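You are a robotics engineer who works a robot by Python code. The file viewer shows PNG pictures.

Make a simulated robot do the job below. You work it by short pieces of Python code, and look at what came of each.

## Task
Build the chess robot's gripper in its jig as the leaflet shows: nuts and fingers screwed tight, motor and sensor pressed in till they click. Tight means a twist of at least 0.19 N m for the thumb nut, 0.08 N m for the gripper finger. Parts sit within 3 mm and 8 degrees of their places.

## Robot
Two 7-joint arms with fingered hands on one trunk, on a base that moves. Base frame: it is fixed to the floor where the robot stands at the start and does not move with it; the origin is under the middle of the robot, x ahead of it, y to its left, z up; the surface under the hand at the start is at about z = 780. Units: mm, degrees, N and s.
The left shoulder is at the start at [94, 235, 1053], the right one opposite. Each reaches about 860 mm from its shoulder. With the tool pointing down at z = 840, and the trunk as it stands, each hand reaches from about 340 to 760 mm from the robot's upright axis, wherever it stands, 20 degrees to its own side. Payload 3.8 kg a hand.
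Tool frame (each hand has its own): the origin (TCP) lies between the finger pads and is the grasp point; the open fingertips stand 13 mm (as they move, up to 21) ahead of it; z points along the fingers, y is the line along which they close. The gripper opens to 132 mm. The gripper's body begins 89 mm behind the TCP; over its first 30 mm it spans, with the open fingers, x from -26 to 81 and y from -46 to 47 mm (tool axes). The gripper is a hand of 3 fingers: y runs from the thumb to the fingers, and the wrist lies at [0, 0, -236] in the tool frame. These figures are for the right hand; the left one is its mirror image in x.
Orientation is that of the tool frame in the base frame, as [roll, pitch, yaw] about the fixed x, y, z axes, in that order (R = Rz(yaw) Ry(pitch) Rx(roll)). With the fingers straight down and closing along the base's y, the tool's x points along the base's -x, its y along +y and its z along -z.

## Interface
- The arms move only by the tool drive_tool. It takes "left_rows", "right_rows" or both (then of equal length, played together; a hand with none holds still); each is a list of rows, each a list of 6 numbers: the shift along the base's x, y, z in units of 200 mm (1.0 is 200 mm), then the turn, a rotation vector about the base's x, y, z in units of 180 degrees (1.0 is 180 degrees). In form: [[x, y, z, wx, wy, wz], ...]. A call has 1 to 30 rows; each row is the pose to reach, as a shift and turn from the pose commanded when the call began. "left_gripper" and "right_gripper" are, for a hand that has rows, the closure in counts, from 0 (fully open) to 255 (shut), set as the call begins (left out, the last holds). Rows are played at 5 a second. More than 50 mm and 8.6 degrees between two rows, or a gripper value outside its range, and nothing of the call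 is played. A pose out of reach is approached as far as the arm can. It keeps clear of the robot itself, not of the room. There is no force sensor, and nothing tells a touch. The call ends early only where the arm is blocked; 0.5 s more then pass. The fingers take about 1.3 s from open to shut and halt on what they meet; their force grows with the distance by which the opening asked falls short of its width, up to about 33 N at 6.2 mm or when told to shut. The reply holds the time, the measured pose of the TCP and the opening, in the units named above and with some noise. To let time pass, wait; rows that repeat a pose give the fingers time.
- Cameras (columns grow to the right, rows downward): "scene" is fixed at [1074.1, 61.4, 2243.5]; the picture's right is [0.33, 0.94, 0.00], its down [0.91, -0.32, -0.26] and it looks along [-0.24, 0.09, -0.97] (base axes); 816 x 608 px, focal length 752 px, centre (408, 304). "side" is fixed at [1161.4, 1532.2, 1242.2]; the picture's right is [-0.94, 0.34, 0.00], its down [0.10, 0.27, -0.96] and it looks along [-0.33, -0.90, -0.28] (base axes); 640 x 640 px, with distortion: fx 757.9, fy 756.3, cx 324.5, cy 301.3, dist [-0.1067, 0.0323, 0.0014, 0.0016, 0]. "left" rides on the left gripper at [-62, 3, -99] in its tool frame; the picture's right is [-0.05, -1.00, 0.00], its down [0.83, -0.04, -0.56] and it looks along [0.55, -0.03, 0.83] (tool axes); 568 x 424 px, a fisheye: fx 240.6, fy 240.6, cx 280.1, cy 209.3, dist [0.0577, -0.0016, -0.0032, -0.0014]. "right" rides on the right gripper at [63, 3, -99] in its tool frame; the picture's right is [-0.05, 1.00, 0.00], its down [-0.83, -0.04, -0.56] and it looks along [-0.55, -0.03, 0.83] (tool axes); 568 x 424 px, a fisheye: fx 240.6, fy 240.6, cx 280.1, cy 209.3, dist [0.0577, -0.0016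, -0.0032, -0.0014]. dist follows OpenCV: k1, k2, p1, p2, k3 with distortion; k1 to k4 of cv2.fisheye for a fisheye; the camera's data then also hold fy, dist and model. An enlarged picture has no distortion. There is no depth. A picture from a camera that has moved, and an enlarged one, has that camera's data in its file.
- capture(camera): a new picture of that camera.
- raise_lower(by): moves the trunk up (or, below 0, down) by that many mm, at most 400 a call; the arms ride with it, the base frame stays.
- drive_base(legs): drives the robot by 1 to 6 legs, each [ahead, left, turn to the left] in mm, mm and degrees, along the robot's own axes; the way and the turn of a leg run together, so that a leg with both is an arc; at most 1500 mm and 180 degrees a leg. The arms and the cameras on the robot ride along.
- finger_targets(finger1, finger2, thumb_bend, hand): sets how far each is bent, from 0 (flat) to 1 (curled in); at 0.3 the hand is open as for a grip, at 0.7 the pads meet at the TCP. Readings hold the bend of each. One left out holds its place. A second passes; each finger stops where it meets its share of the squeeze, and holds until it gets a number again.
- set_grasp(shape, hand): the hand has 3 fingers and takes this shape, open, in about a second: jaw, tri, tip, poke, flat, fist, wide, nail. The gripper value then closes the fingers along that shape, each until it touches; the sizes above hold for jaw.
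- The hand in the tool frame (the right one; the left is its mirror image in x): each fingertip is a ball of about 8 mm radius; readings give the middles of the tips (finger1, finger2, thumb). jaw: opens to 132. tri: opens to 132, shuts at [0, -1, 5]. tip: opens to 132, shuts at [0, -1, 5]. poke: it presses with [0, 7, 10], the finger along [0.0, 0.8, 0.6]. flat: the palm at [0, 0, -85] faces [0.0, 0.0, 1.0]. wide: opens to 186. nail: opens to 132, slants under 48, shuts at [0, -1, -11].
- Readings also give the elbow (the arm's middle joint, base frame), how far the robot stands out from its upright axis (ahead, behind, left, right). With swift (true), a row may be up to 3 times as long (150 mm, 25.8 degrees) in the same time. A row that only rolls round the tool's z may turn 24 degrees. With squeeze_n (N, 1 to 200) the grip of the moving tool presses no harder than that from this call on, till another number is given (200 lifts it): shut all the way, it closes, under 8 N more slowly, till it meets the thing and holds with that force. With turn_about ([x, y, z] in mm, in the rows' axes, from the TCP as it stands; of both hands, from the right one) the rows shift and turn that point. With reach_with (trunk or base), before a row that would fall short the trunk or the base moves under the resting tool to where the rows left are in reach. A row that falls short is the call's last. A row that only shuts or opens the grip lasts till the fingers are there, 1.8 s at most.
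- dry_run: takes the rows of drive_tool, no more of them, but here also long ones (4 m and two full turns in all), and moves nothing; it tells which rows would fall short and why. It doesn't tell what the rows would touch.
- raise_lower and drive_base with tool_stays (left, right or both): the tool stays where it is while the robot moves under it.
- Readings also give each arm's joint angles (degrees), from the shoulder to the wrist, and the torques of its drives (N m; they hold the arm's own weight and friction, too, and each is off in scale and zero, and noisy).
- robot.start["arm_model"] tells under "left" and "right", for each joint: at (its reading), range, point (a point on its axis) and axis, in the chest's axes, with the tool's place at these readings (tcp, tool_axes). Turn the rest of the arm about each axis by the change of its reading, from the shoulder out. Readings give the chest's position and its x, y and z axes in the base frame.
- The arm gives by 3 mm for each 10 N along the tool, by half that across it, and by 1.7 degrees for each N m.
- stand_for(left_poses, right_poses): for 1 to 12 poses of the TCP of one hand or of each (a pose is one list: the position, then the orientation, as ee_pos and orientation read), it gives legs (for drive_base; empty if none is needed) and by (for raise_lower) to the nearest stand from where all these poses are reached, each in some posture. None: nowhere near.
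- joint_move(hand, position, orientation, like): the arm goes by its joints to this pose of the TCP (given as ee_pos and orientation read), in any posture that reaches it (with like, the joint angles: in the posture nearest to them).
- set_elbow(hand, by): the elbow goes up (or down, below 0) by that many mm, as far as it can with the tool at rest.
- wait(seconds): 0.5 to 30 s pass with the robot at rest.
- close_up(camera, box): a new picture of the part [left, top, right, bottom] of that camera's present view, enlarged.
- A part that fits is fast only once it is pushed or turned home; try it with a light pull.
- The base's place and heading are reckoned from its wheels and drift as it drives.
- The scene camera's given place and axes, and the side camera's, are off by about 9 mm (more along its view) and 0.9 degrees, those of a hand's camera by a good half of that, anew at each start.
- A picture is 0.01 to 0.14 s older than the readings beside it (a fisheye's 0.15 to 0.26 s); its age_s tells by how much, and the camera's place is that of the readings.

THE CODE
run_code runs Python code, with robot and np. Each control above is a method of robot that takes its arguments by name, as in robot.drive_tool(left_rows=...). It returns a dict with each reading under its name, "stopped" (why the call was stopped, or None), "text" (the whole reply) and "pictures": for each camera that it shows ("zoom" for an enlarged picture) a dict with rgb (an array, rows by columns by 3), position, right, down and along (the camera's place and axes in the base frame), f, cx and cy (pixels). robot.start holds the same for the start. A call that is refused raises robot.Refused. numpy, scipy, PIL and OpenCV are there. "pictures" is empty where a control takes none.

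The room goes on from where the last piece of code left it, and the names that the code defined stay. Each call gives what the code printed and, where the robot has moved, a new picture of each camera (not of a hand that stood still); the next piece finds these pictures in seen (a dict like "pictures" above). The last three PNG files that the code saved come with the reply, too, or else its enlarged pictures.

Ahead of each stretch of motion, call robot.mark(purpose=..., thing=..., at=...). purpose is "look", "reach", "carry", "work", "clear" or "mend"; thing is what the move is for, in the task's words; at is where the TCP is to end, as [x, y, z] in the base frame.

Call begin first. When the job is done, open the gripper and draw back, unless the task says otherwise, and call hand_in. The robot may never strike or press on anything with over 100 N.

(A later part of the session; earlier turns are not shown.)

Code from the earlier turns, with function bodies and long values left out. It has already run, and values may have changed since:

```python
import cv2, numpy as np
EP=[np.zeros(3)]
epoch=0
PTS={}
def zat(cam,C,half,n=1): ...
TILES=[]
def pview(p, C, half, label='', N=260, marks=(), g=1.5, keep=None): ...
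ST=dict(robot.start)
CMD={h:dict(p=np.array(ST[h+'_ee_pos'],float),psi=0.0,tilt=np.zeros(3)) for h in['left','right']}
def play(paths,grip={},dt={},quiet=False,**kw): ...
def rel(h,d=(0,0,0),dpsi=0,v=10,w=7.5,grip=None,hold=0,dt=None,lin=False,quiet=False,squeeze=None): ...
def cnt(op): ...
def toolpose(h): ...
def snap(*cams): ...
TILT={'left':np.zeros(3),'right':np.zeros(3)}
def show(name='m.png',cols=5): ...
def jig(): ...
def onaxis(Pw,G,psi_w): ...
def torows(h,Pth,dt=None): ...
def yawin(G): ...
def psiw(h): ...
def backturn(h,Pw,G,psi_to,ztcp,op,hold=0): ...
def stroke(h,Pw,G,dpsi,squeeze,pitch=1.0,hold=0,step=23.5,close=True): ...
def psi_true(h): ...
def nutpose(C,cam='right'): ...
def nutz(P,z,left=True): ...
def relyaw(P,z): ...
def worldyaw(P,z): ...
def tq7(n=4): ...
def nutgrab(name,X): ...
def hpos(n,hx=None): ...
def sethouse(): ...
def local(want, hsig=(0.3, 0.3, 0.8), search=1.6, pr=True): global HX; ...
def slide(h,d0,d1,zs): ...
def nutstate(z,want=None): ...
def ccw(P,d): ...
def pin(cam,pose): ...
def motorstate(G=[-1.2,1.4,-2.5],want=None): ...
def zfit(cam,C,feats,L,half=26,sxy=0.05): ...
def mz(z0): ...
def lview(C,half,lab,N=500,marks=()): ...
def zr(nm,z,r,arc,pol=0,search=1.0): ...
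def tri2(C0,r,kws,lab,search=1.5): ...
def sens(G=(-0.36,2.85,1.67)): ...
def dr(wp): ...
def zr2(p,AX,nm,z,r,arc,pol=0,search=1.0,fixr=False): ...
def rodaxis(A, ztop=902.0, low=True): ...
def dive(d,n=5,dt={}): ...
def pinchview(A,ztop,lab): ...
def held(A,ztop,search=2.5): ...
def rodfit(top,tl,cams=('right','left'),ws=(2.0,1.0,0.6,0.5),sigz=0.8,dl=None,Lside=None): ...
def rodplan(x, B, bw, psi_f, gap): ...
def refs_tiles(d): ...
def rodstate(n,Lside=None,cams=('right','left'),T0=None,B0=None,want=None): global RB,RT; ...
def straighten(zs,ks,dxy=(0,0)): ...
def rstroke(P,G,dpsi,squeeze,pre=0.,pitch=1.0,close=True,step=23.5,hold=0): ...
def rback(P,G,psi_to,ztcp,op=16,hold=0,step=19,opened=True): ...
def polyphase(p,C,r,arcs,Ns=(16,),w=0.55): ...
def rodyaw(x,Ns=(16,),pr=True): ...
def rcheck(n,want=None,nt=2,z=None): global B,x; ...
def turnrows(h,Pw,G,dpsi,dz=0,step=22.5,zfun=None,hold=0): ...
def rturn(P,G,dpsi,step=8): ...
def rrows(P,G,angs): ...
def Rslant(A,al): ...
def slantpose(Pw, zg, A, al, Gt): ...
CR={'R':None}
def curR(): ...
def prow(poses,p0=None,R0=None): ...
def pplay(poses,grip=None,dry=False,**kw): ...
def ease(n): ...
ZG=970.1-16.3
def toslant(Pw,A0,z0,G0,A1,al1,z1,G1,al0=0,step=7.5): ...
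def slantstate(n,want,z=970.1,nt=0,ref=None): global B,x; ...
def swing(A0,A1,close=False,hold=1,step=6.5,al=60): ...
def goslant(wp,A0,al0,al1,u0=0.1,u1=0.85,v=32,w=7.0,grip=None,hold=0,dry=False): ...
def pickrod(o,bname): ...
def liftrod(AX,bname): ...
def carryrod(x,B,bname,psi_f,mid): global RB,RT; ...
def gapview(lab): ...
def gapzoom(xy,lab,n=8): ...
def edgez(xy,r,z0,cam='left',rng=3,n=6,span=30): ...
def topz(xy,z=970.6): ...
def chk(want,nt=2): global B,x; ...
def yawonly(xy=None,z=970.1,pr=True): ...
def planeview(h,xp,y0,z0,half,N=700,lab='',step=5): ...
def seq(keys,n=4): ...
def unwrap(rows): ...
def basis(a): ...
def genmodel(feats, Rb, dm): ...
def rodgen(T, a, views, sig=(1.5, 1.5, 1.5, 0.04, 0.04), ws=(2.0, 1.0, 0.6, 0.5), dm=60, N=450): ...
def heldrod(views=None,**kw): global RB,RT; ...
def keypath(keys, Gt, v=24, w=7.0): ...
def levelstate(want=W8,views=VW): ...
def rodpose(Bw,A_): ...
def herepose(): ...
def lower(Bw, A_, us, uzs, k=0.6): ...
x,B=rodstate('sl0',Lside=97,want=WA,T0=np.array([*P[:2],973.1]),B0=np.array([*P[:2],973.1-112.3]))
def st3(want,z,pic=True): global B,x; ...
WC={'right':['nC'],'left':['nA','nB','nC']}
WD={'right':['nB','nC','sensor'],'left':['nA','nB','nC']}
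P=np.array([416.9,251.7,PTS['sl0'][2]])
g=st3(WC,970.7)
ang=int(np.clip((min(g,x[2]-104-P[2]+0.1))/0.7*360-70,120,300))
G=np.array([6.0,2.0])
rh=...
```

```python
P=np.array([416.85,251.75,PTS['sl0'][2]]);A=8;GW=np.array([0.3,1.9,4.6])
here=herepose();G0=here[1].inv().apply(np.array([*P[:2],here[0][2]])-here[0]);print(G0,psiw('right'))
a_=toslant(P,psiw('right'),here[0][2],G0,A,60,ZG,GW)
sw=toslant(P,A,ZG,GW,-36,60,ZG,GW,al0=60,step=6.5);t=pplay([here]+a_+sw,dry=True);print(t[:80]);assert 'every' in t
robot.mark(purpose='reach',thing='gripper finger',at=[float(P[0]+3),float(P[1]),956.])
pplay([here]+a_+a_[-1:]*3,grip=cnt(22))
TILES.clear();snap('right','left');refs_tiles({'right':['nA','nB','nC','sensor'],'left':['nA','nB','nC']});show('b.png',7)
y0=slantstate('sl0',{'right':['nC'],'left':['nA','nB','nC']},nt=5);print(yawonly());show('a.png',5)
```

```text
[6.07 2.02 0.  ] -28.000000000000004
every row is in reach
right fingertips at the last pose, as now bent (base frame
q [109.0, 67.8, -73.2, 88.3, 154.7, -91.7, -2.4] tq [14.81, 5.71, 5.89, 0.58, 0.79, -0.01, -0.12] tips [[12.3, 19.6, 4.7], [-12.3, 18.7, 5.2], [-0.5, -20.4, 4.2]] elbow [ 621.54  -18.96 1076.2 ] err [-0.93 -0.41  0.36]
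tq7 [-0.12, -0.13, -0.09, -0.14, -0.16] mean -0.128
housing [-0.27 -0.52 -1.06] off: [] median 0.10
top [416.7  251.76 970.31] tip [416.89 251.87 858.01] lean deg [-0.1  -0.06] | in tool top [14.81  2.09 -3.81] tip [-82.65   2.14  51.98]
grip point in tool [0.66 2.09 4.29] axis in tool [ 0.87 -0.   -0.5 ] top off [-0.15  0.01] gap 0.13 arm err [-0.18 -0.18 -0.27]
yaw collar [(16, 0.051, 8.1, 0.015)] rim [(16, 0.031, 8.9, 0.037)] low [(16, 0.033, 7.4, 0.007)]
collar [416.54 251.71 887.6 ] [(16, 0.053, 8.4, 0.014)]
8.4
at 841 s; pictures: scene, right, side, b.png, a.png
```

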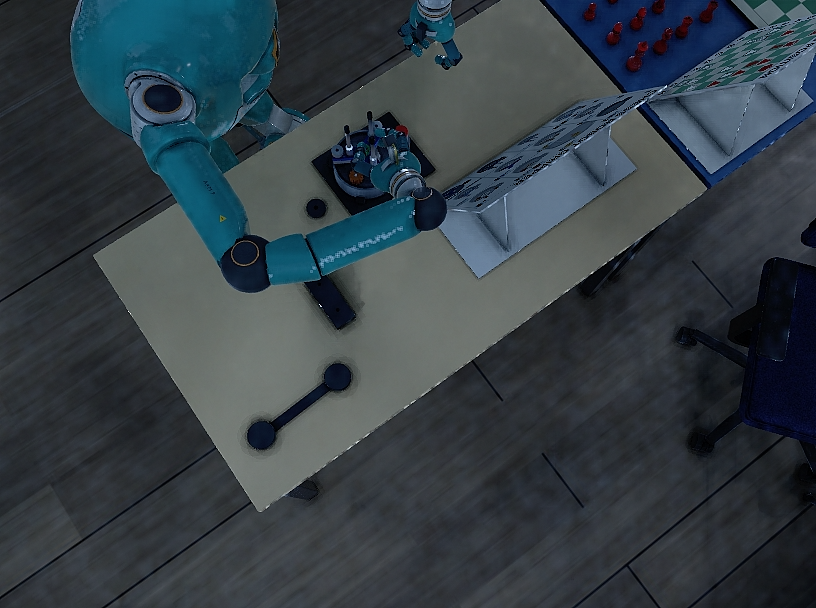

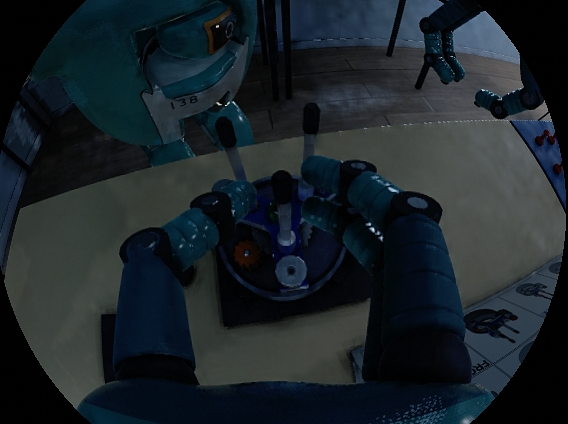

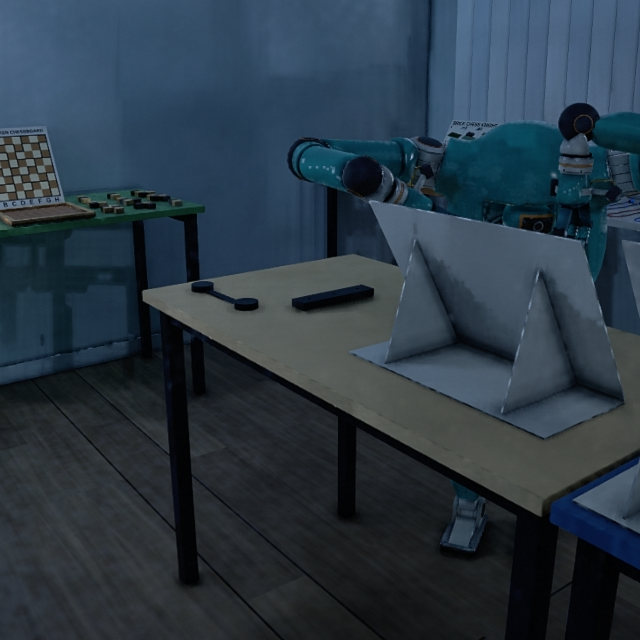

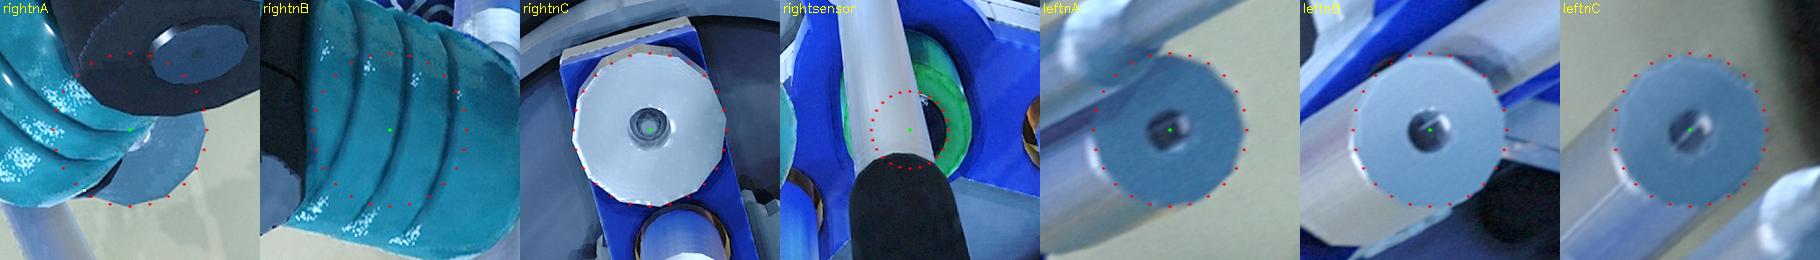

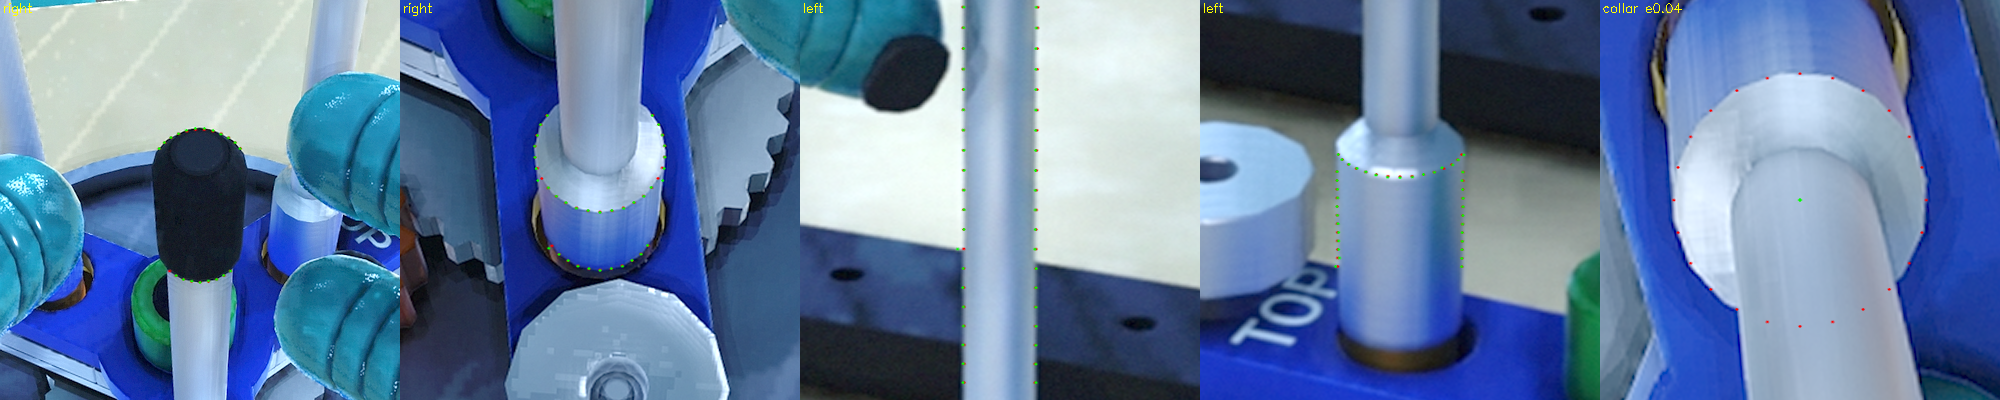

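```python
robot.mark(purpose='work',thing='gripper finger',at=[float(P[0]+3),float(P[1]-3),956.])
TILES.clear()
A=swing(8,-9,close=True,hold=3);tq7(4);y1=yawonly();pinchview(P,970.1,'1')
A=swing(-9,-23,hold=3);tq7(4);y2=yawonly();pinchview(P,970.1,'2');show('a.png',4)
```

```text
q [104.4, 78.5, -69.3, 101.1, 154.6, -75.4, 6.7] tq [14.23, 5.36, 7.15, -0.2, 1.83, 0.02, -0.11] tips [[11.7, 8.2, 6.0], [-11.8, 9.2, 5.4], [-0.2, -8.3, 3.3]] elbow [ 629.91  -79.89 1078.8 ] err [-0.4   0.23 -1.04]
tq7 [-0.11, -0.07, -0.05, -0.07] mean -0.075
collar [416.52 252.   887.6 ] [(16, 0.055, 8.1, 0.012)]
q [101.9, 87.0, -68.5, 111.6, 154.1, -61.0, 13.9] tq [13.02, 5.28, 7.32, -0.17, 1.73, 0.17, 0.04] tips [[11.7, 8.2, 6.0], [-12.1, 9.2, 3.4], [0.2, -7.5, 1.9]] elbow [ 628.03 -127.86 1091.4 ] err [-0.61  0.19  0.16]
tq7 [0.04, -0.03, 0.01, 0.02] mean 0.010
collar [416.14 252.02 887.6 ] [(16, 0.054, 6.8, 0.012)]
at 848 s; pictures: scene, right, side, a.png
```

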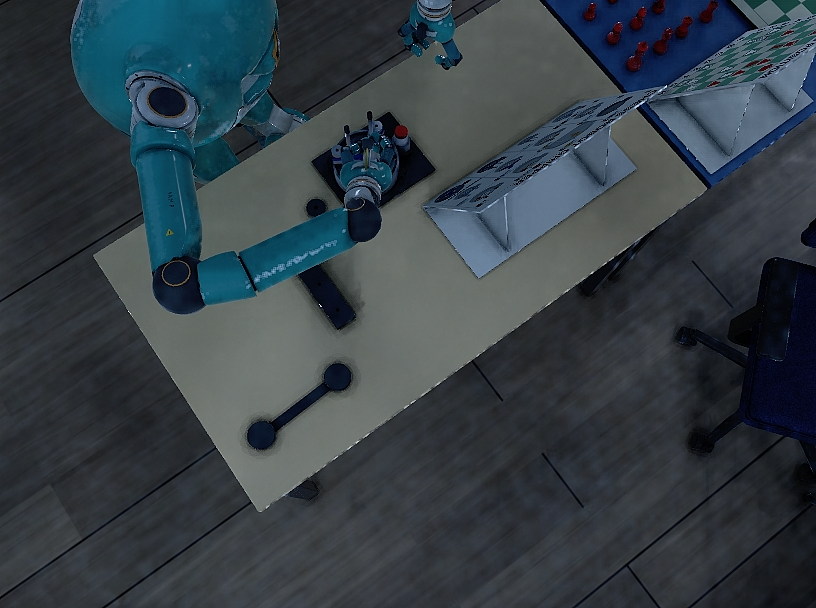

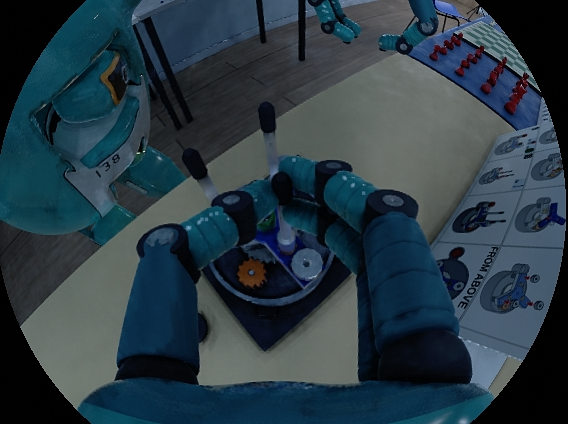

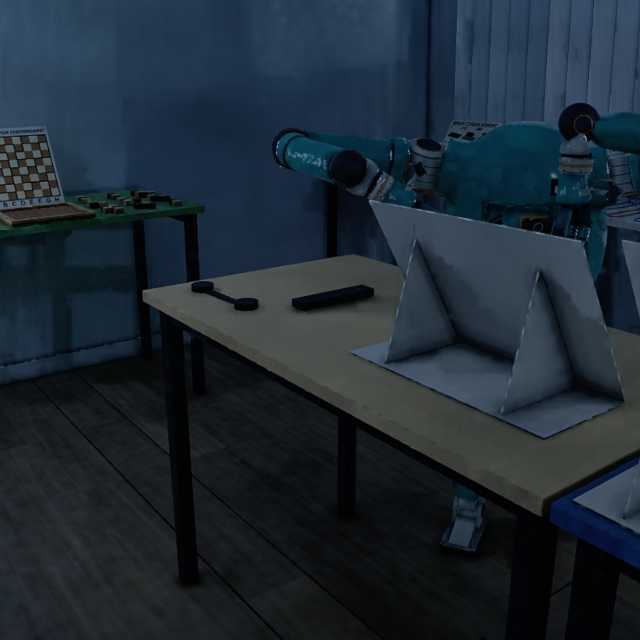

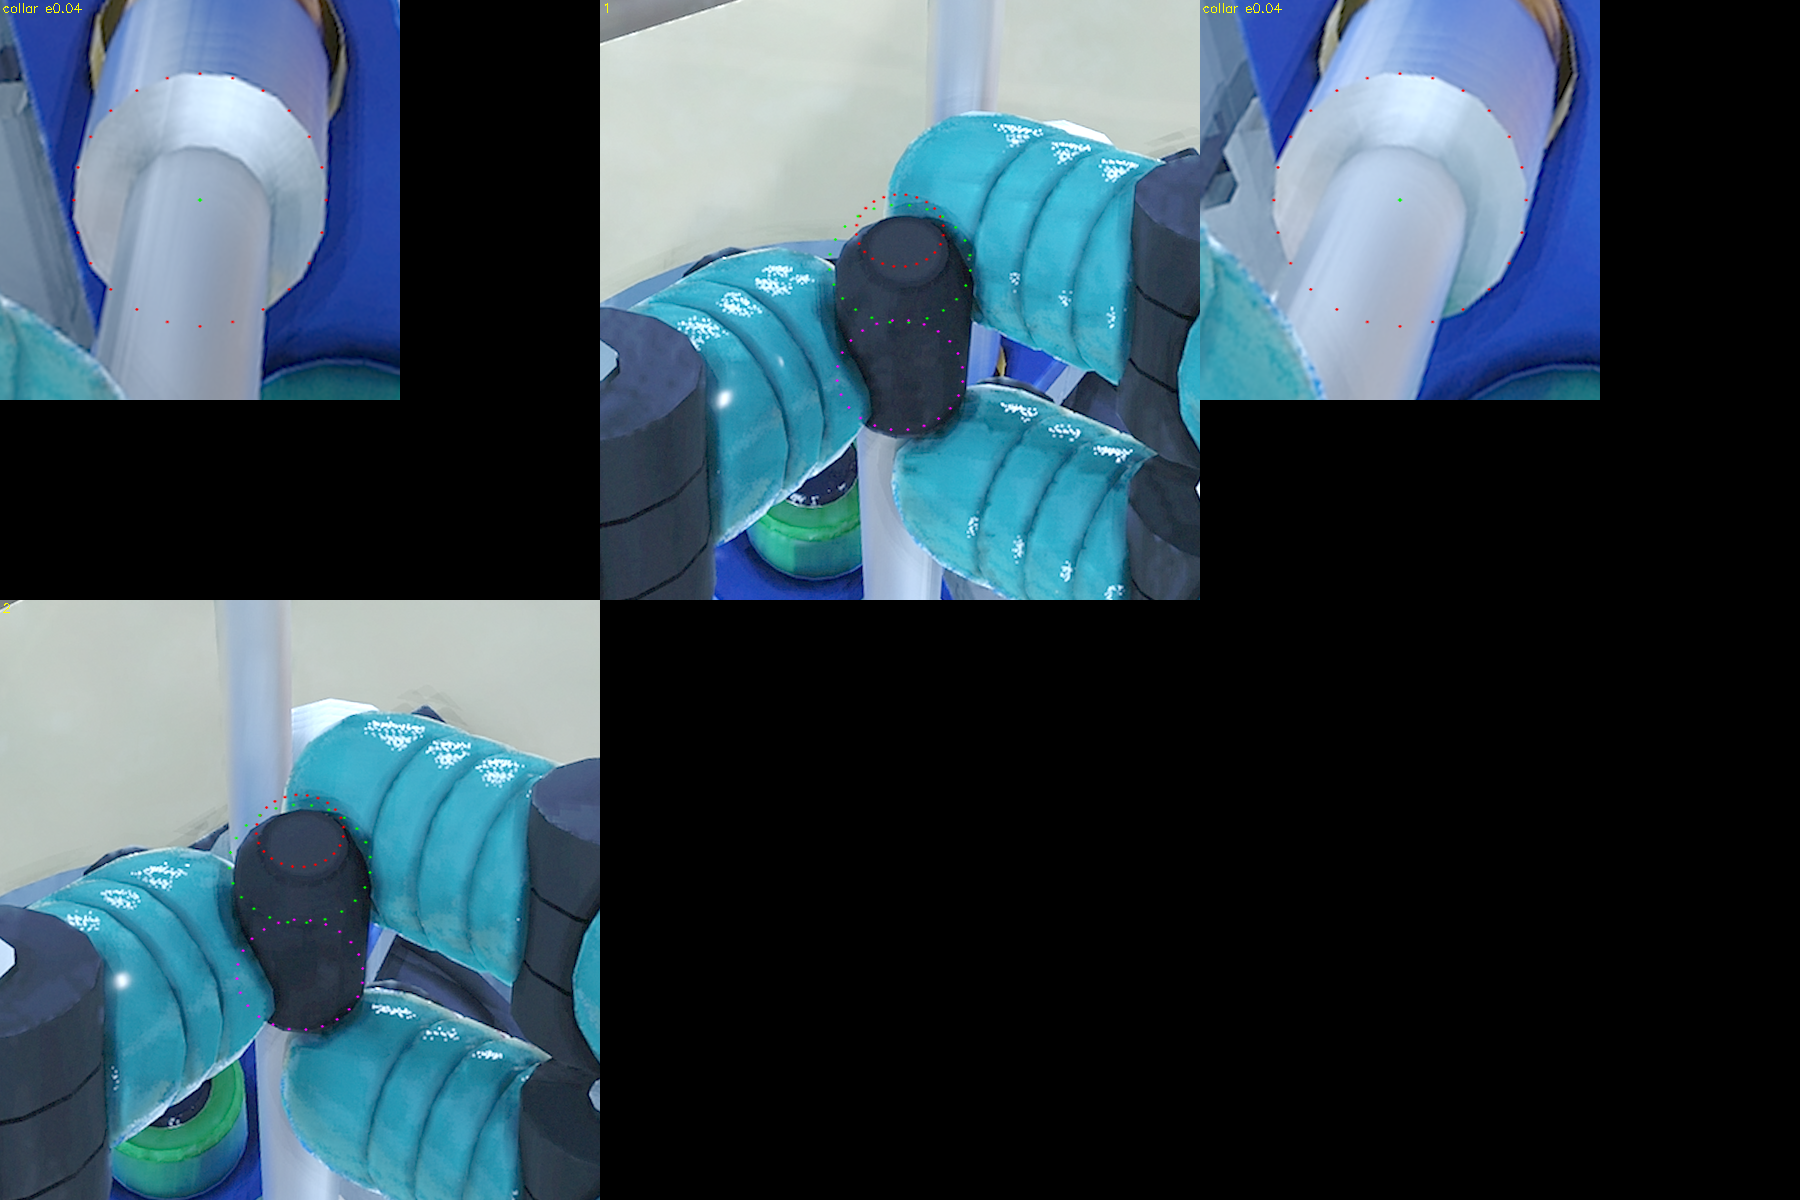

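```python
TILES.clear();A=swing(-23,-37,hold=3);tq7(6);y3=yawonly();pinchview(P,970.1,'3');show('a.png',4)
```

```text
q [100.5, 95.1, -68.6, 122.6, 151.2, -45.3, 23.1] tq [10.53, 5.61, 7.01, -1.13, 1.35, 0.69, 0.01] tips [[11.7, 8.2, 6.0], [-12.1, 9.2, 3.4], [0.1, -8.8, 2.7]] elbow [ 617.07 -171.9  1104.  ] err [ 0.17 -0.64  0.36]
tq7 [0.01, -0.04, -0.02, -0.02, 0.04, -0.03] mean -0.010
collar [416.43 251.45 887.6 ] [(16, 0.052, 3.0, 0.014)]
at 852 s; pictures: scene, right, side, a.png
```

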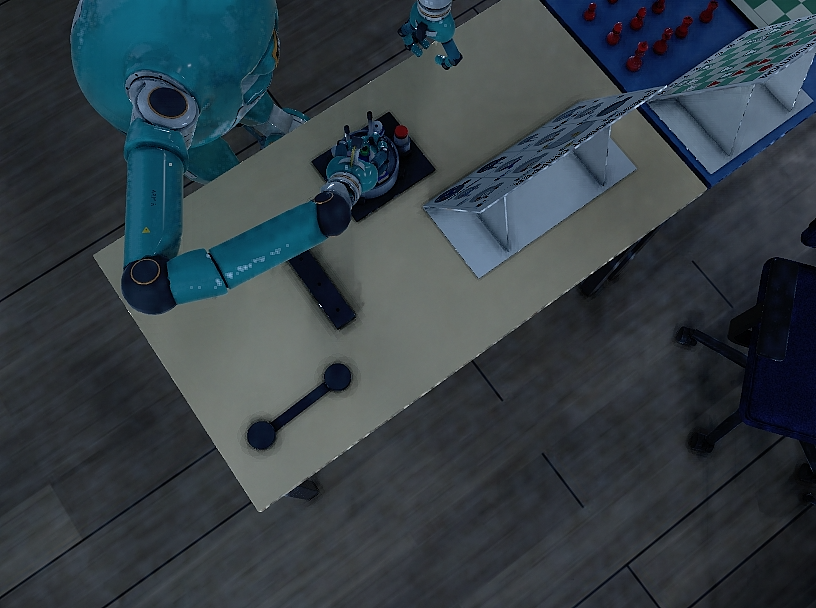

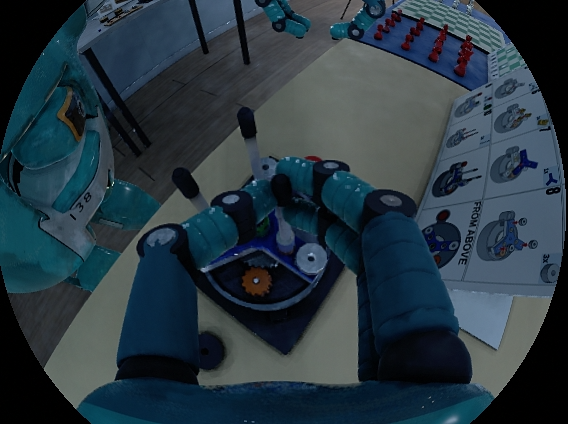

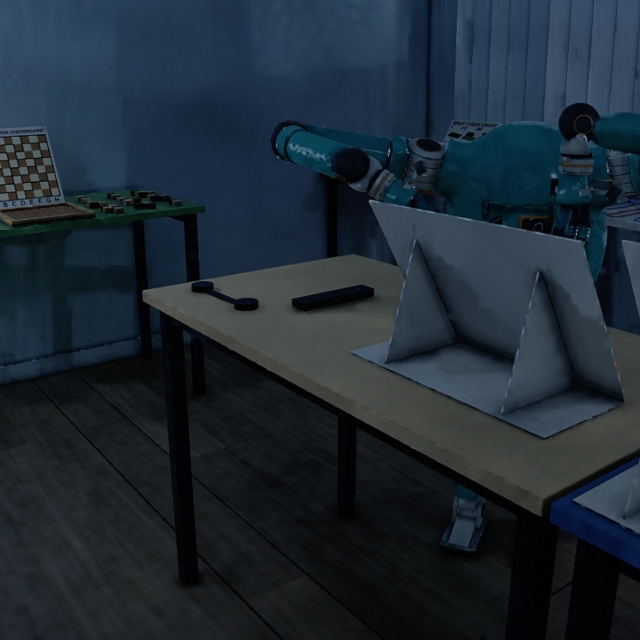

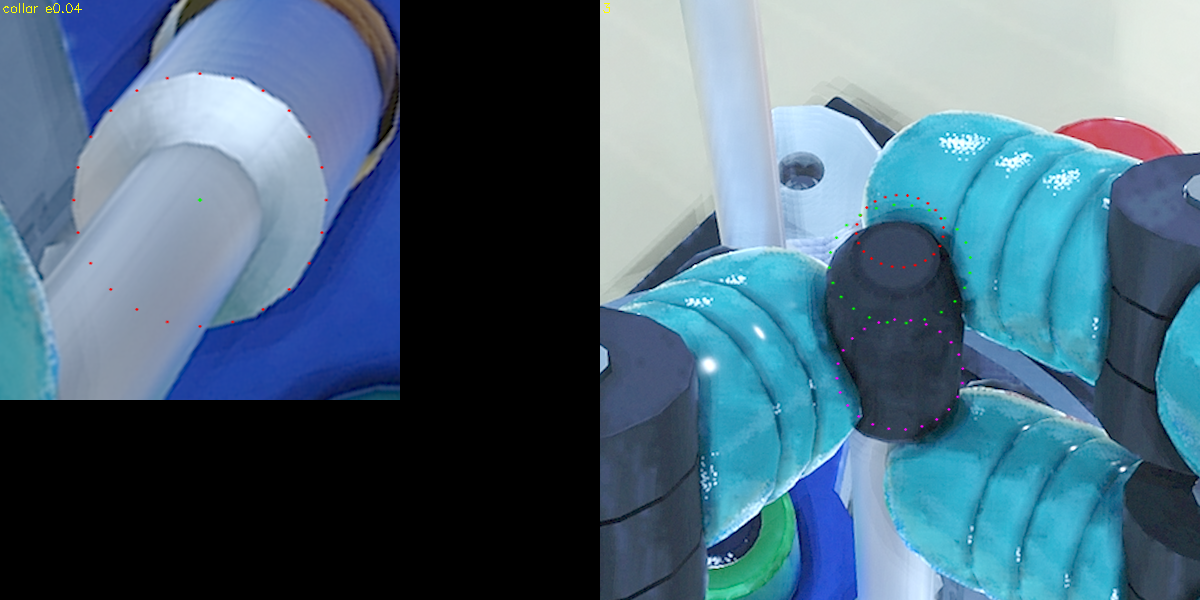

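```python
TILES.clear();A=swing(-37,-49,hold=3);tq7(5);y4=yawonly();pinchview(P,970.1,'4')
Q=np.array([380.6,214.3,965.]);p=zat('right',Q,40,n=3);pview(p,Q,40,'neighbour',N=600,g=2);show('a.png',3)
```

```text
q [101.2, 100.8, -70.1, 131.9, 143.8, -31.8, 36.7] tq [9.0, 5.71, 6.85, -1.72, 0.92, 1.07, -0.11] tips [[11.4, 5.1, 4.5], [-12.1, 9.2, 3.4], [-0.1, -9.5, 2.9]] elbow [ 605.13 -195.9  1118.3 ] err [-0.96 -0.44 -0.24]
tq7 [-0.11, -0.07, -0.08, -0.07, -0.05] mean -0.076
collar [416.5  250.88 887.6 ] [(16, 0.057, 21.5, 0.014)]
at 856 s; pictures: scene, right, side, a.png
```

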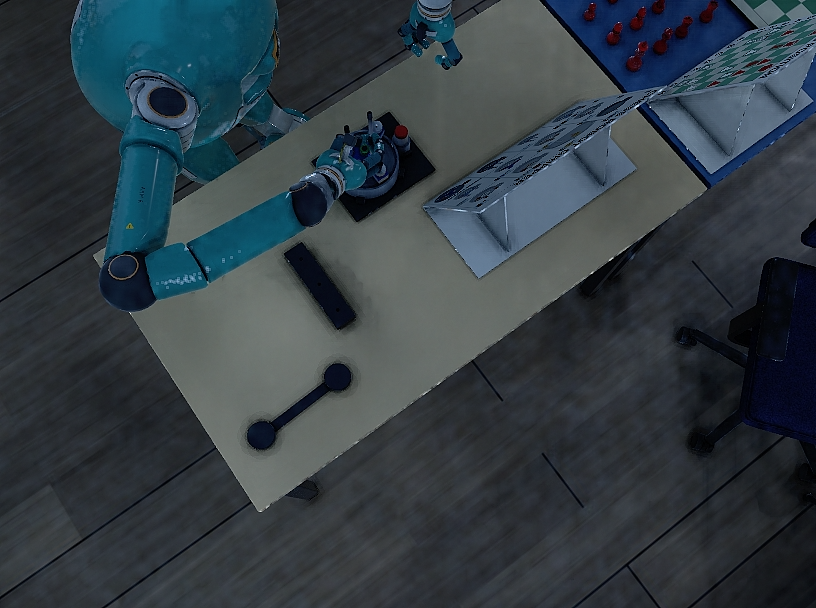

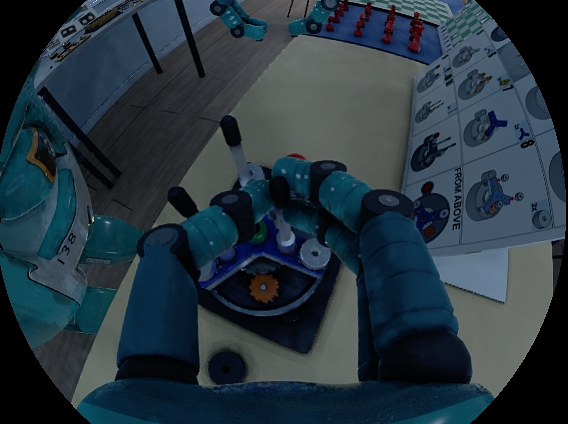

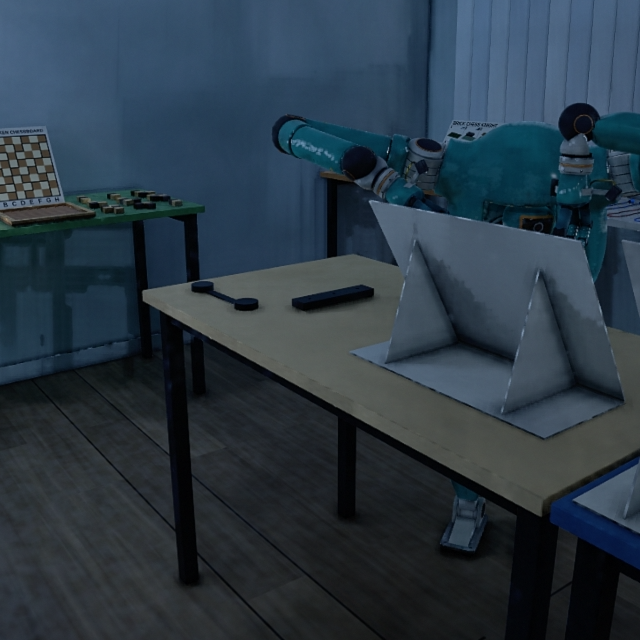

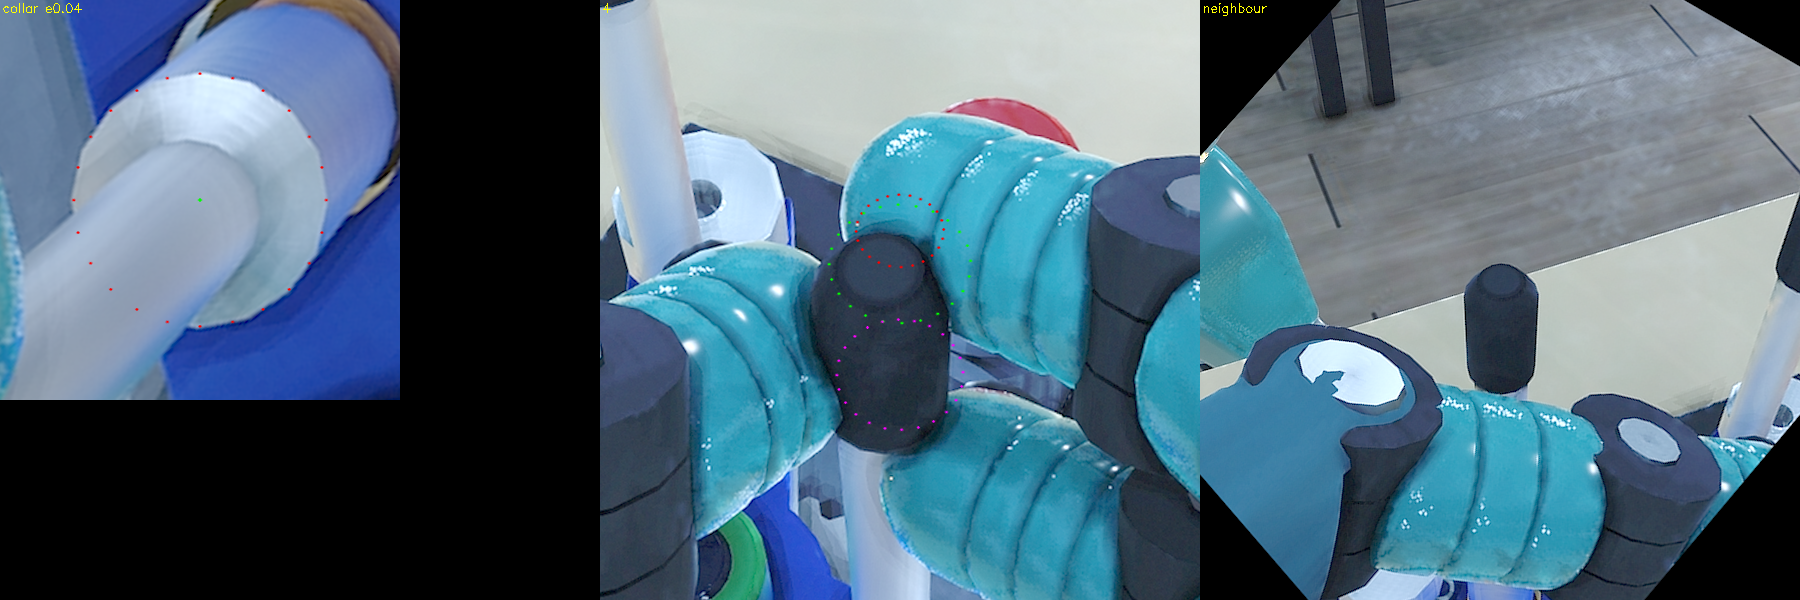

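```python
p0,R0=herepose();p1=p0+R0.apply([0,1.5,0]);bk=p1-R0.apply([0,0,26.])
P2=np.array([380.6,214.3,PTS['sl2'][2]]);G=np.array([6.5,1.5]);e2=onaxis(P2,G,62)
keys=[[*p1,-49,60],[*bk,-49,58],[434,226,992,-25,38],[408,218,1002,22,8],[e2[0]+1,e2[1],992,54,0],[*e2,978,61,0],[*e2,963.6,62,0]]
po=keypath(keys,np.zeros(3),v=14,w=7.2);t=pplay([(p1,R0)]+po,dry=True);print(len(po),t[:60]);assert 'every' in t
rods=[np.array([366.85,264.35]),P2[:2],P[:2]]
for q,R in po:
    pts=[q+R.apply(v) for v in ([12,16.5,5],[-12,16.5,5],[0,-17,4],[0,-28,-13],[0,-48,-40],[12,32,-12],[-12,32,-12])]
    cl=min(np.linalg.norm([*(v[:2]-r),max(0,v[2]-968)])-13.5 for v in pts for r in rods);print(np.round(q),round(cl,1),end=' | ')
```

```text
26 every row is in reach
right fingertips at the last pose, as 
[421. 246. 957.] 3.0 | [427. 240. 961.] 3.6 | [433. 233. 967.] 9.6 | [434. 230. 972.] 11.8 | [434. 229. 978.] 13.4 | [434. 228. 983.] 14.8 | [434. 227. 988.] 16.1 | [434. 226. 991.] 17.1 | [434. 225. 993.] 17.5 | [432. 224. 995.] 17.7 | [430. 223. 997.] 18.3 | [427. 222. 998.] 19.3 | [424. 221. 999.] 18.4 | [ 420.  220. 1000.] 17.4 | [ 416.  219. 1001.] 16.9 | [ 412.  218. 1002.] 17.0 | [ 409.  218. 1002.] 17.6 | [ 405.  218. 1002.] 18.7 | [ 400.  218. 1001.] 17.4 | [395. 219. 999.] 15.5 | [390. 219. 997.] 14.0 | [387. 219. 994.] 12.3 | [385. 219. 987.] 7.6 | [385. 219. 973.] 2.5 | [385. 219. 966.] 2.5 | [385. 219. 964.] 2.5 |
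at 856 s; pictures: scene, side
```

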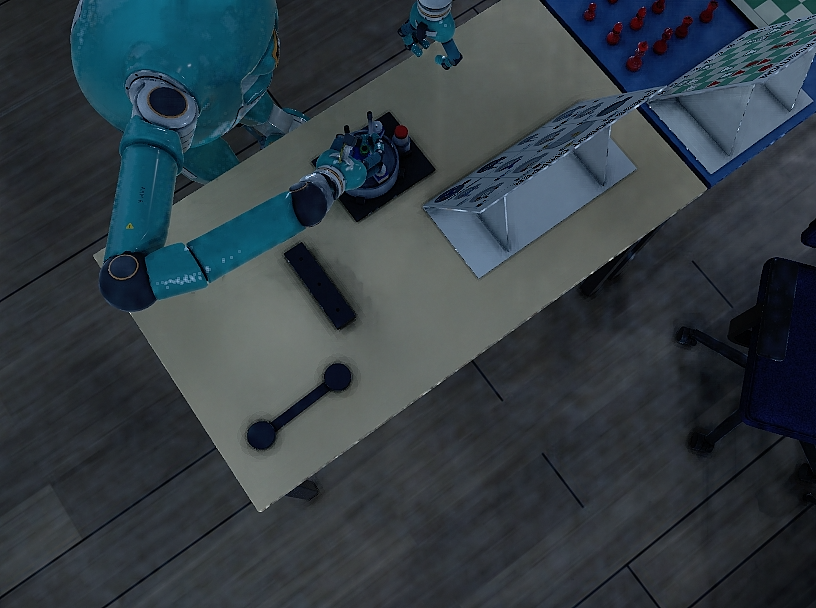

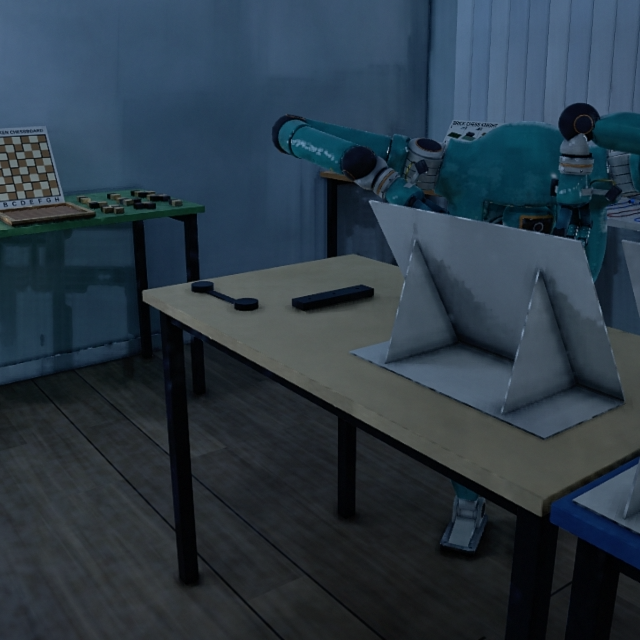

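```python
robot.mark(purpose='clear',thing='gripper finger',at=[float(v) for v in bk])
pplay([(p0,R0),(p1,R0),(p1,R0)],grip=cnt(17.5));TILES.clear();Y3=yawonly()
robot.mark(purpose='reach',thing='gripper finger',at=[float(e2[0]),float(e2[1]),963.6])
pplay(po+po[-1:]*3);CR['R']=None;TILT['right']=np.zeros(3);CMD['right']['psi']=62-EP[epoch][2];P3=P.copy();P=P2.copy()
z0=tq7(8)
TILES.clear();x,B=rodstate('sl2',Lside=97,want={'right':['nA'],'left':['nA','nB','nC']},T0=np.array([*P[:2],970.2]),B0=np.array([*P[:2],970.2-112.3]));Y2=yawonly();pinchview(P,970.1,'open');show('a.png',3)
```

```text
q [100.7, 100.7, -70.0, 131.5, 144.6, -31.7, 35.8] tq [7.58, 4.95, 5.29, -0.74, 0.37, 0.52, -0.26] tips [[12.3, 16.7, 4.6], [-11.5, 16.4, 5.0], [-0.1, -18.3, 3.9]] elbow [ 606.52 -196.14 1119.4 ] err [-0.66  0.33  0.16]
collar [415.98 251.5  887.6 ] [(16, 0.051, 22.2, 0.016)]
q [126.6, 62.8, -63.8, 123.1, 113.5, -97.8, -9.8] tq [12.31, 3.39, 5.26, -1.59, 0.12, -0.01, -0.13] tips [[12.3, 16.7, 4.6], [-11.5, 16.4, 5.0], [-0.1, -18.3, 3.9]] elbow [ 597.41   17.61 1147.6 ] err [-1.42  0.35 -0.4 ]
tq7 [-0.13, -0.14, -0.16, -0.14, -0.16, -0.14, -0.13, -0.16] mean -0.145
housing [-0.25 -0.45 -1.04] off: [] median 0.12
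top [380.46 214.42 970.29] tip [380.43 214.51 857.99] lean deg [ 0.01 -0.05] | in tool top [ 5.51  0.95 -7.45] tip [  5.35   0.98 104.85]
tip-boss [ 0.03  0.37 -8.15] top-boss [  0.06   0.28 104.15] gap 0.15 arm err [-1.09 -0.52 -0.77]
collar [380.57 214.68 887.6 ] [(16, 0.053, 18.9, 0.011)]
at 867 s; pictures: scene, right, side, a.png
```

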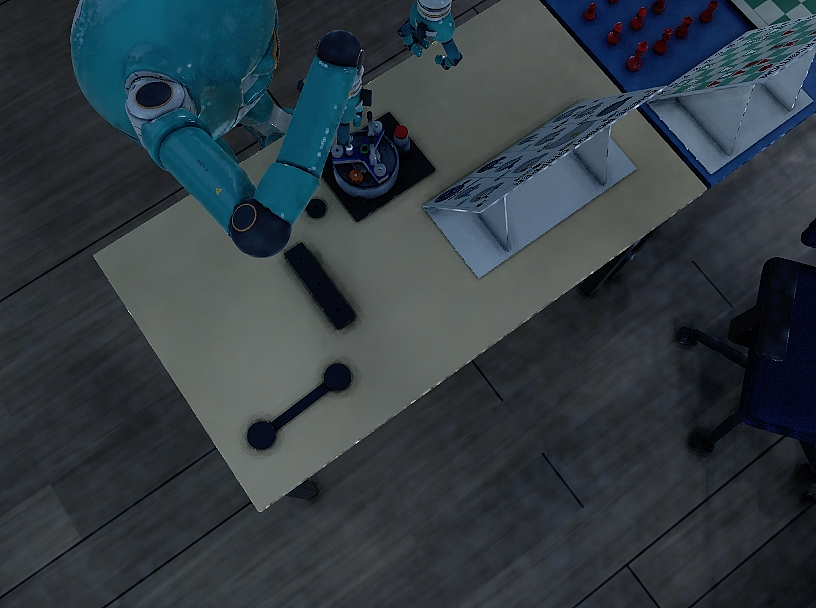

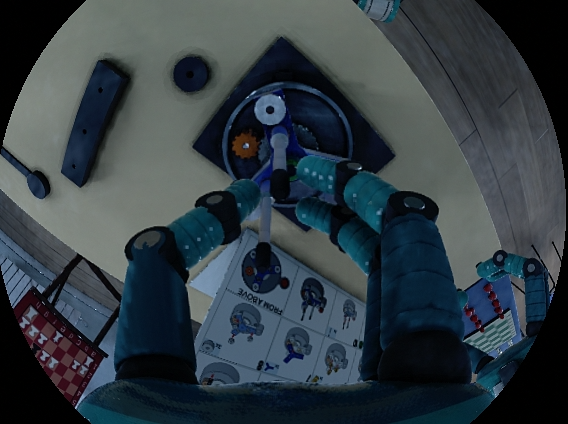

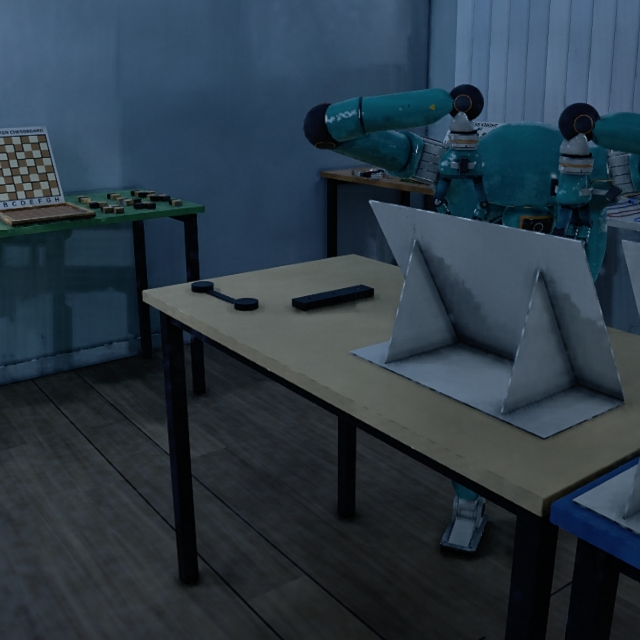

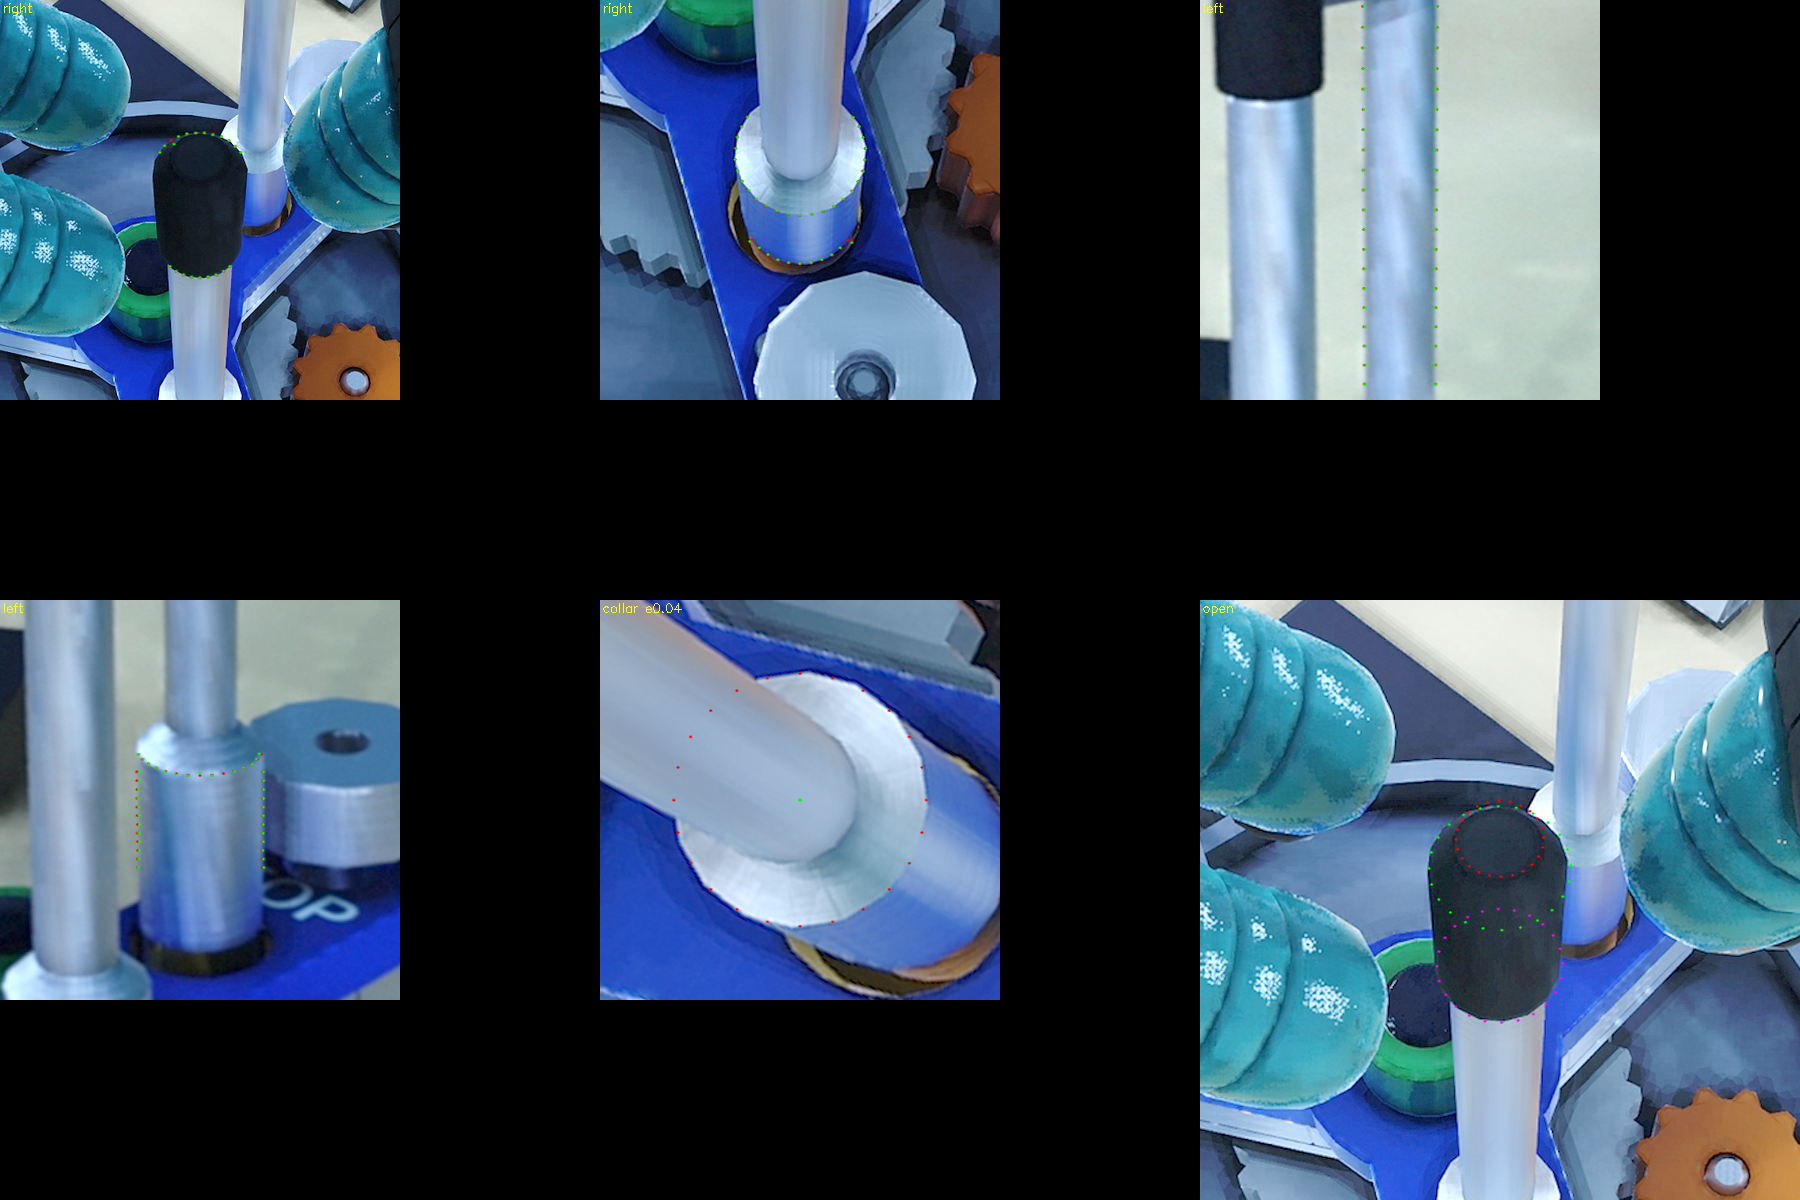

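```python
robot.mark(purpose='work',thing='gripper finger',at=[float(e2[0]),float(e2[1]),963.6])
P=np.array([380.5,214.45,PTS['sl2'][2]]);G=np.array([6.5,1.5])
rel('right',[0.5,0.4,0],grip=255,squeeze=22,hold=2,quiet=True)
def twist(n,want,nt=5):
    global x,B
    m=tq7(nt);n0=len(TILES);x,B=rodstate(n,Lside=97,want=want,T0=np.array([*P[:2],970.2]),B0=np.array([*P[:2],970.2-112.3]));del TILES[n0:]
    y=yawonly(x[:2]+(B[:2]-x[:2])*0.73,pr=False);TILES.pop();t,R=toolpose('right');r=x[:3]-t;F=-1.25*(x[:3]-B)*[1,1,0]
    print('psi %.1f yaw %.1f  j7 rise %.3f  side part %.3f'%(psi_true('right'),y,m-z0,np.cross(r,F)[2]/1000),ST['right_fingertips']);pinchview(P,970.1,'%.0f'%psiw('right'));return y,m-z0
WT={'right':['nA'],'left':['nA','nB','nC']};TILES.clear()
play({'right':rrows(P,G,[-5,-14,-20,-22,-22,-22])},quiet=True);twist('sl2',WT);show('a.png',3)
```

```text
tq7 [-0.1, -0.08, -0.13, -0.06, -0.09] mean -0.092
housing [-0.25 -0.44 -0.99] off: [] median 0.11
top [378.52 215.18 970.45] tip [380.31 214.66 858.16] lean deg [-0.92  0.26] | in tool top [ 7.1   2.89 -7.33] tip [  6.04   1.17 104.95]
tip-boss [-0.11  0.52 -7.97] top-boss [ -1.91   1.04 104.31] gap 0.31 arm err [-0.65  0.09 -0.49]
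psi 40.2 yaw 18.8  j7 rise 0.053  side part 0.010 [[11.6, 11.8, 5.2], [-11.9, 2.6, 1.4], [0.3, -6.2, 4.3]]
at 873 s; pictures: scene, right, side, a.png
```

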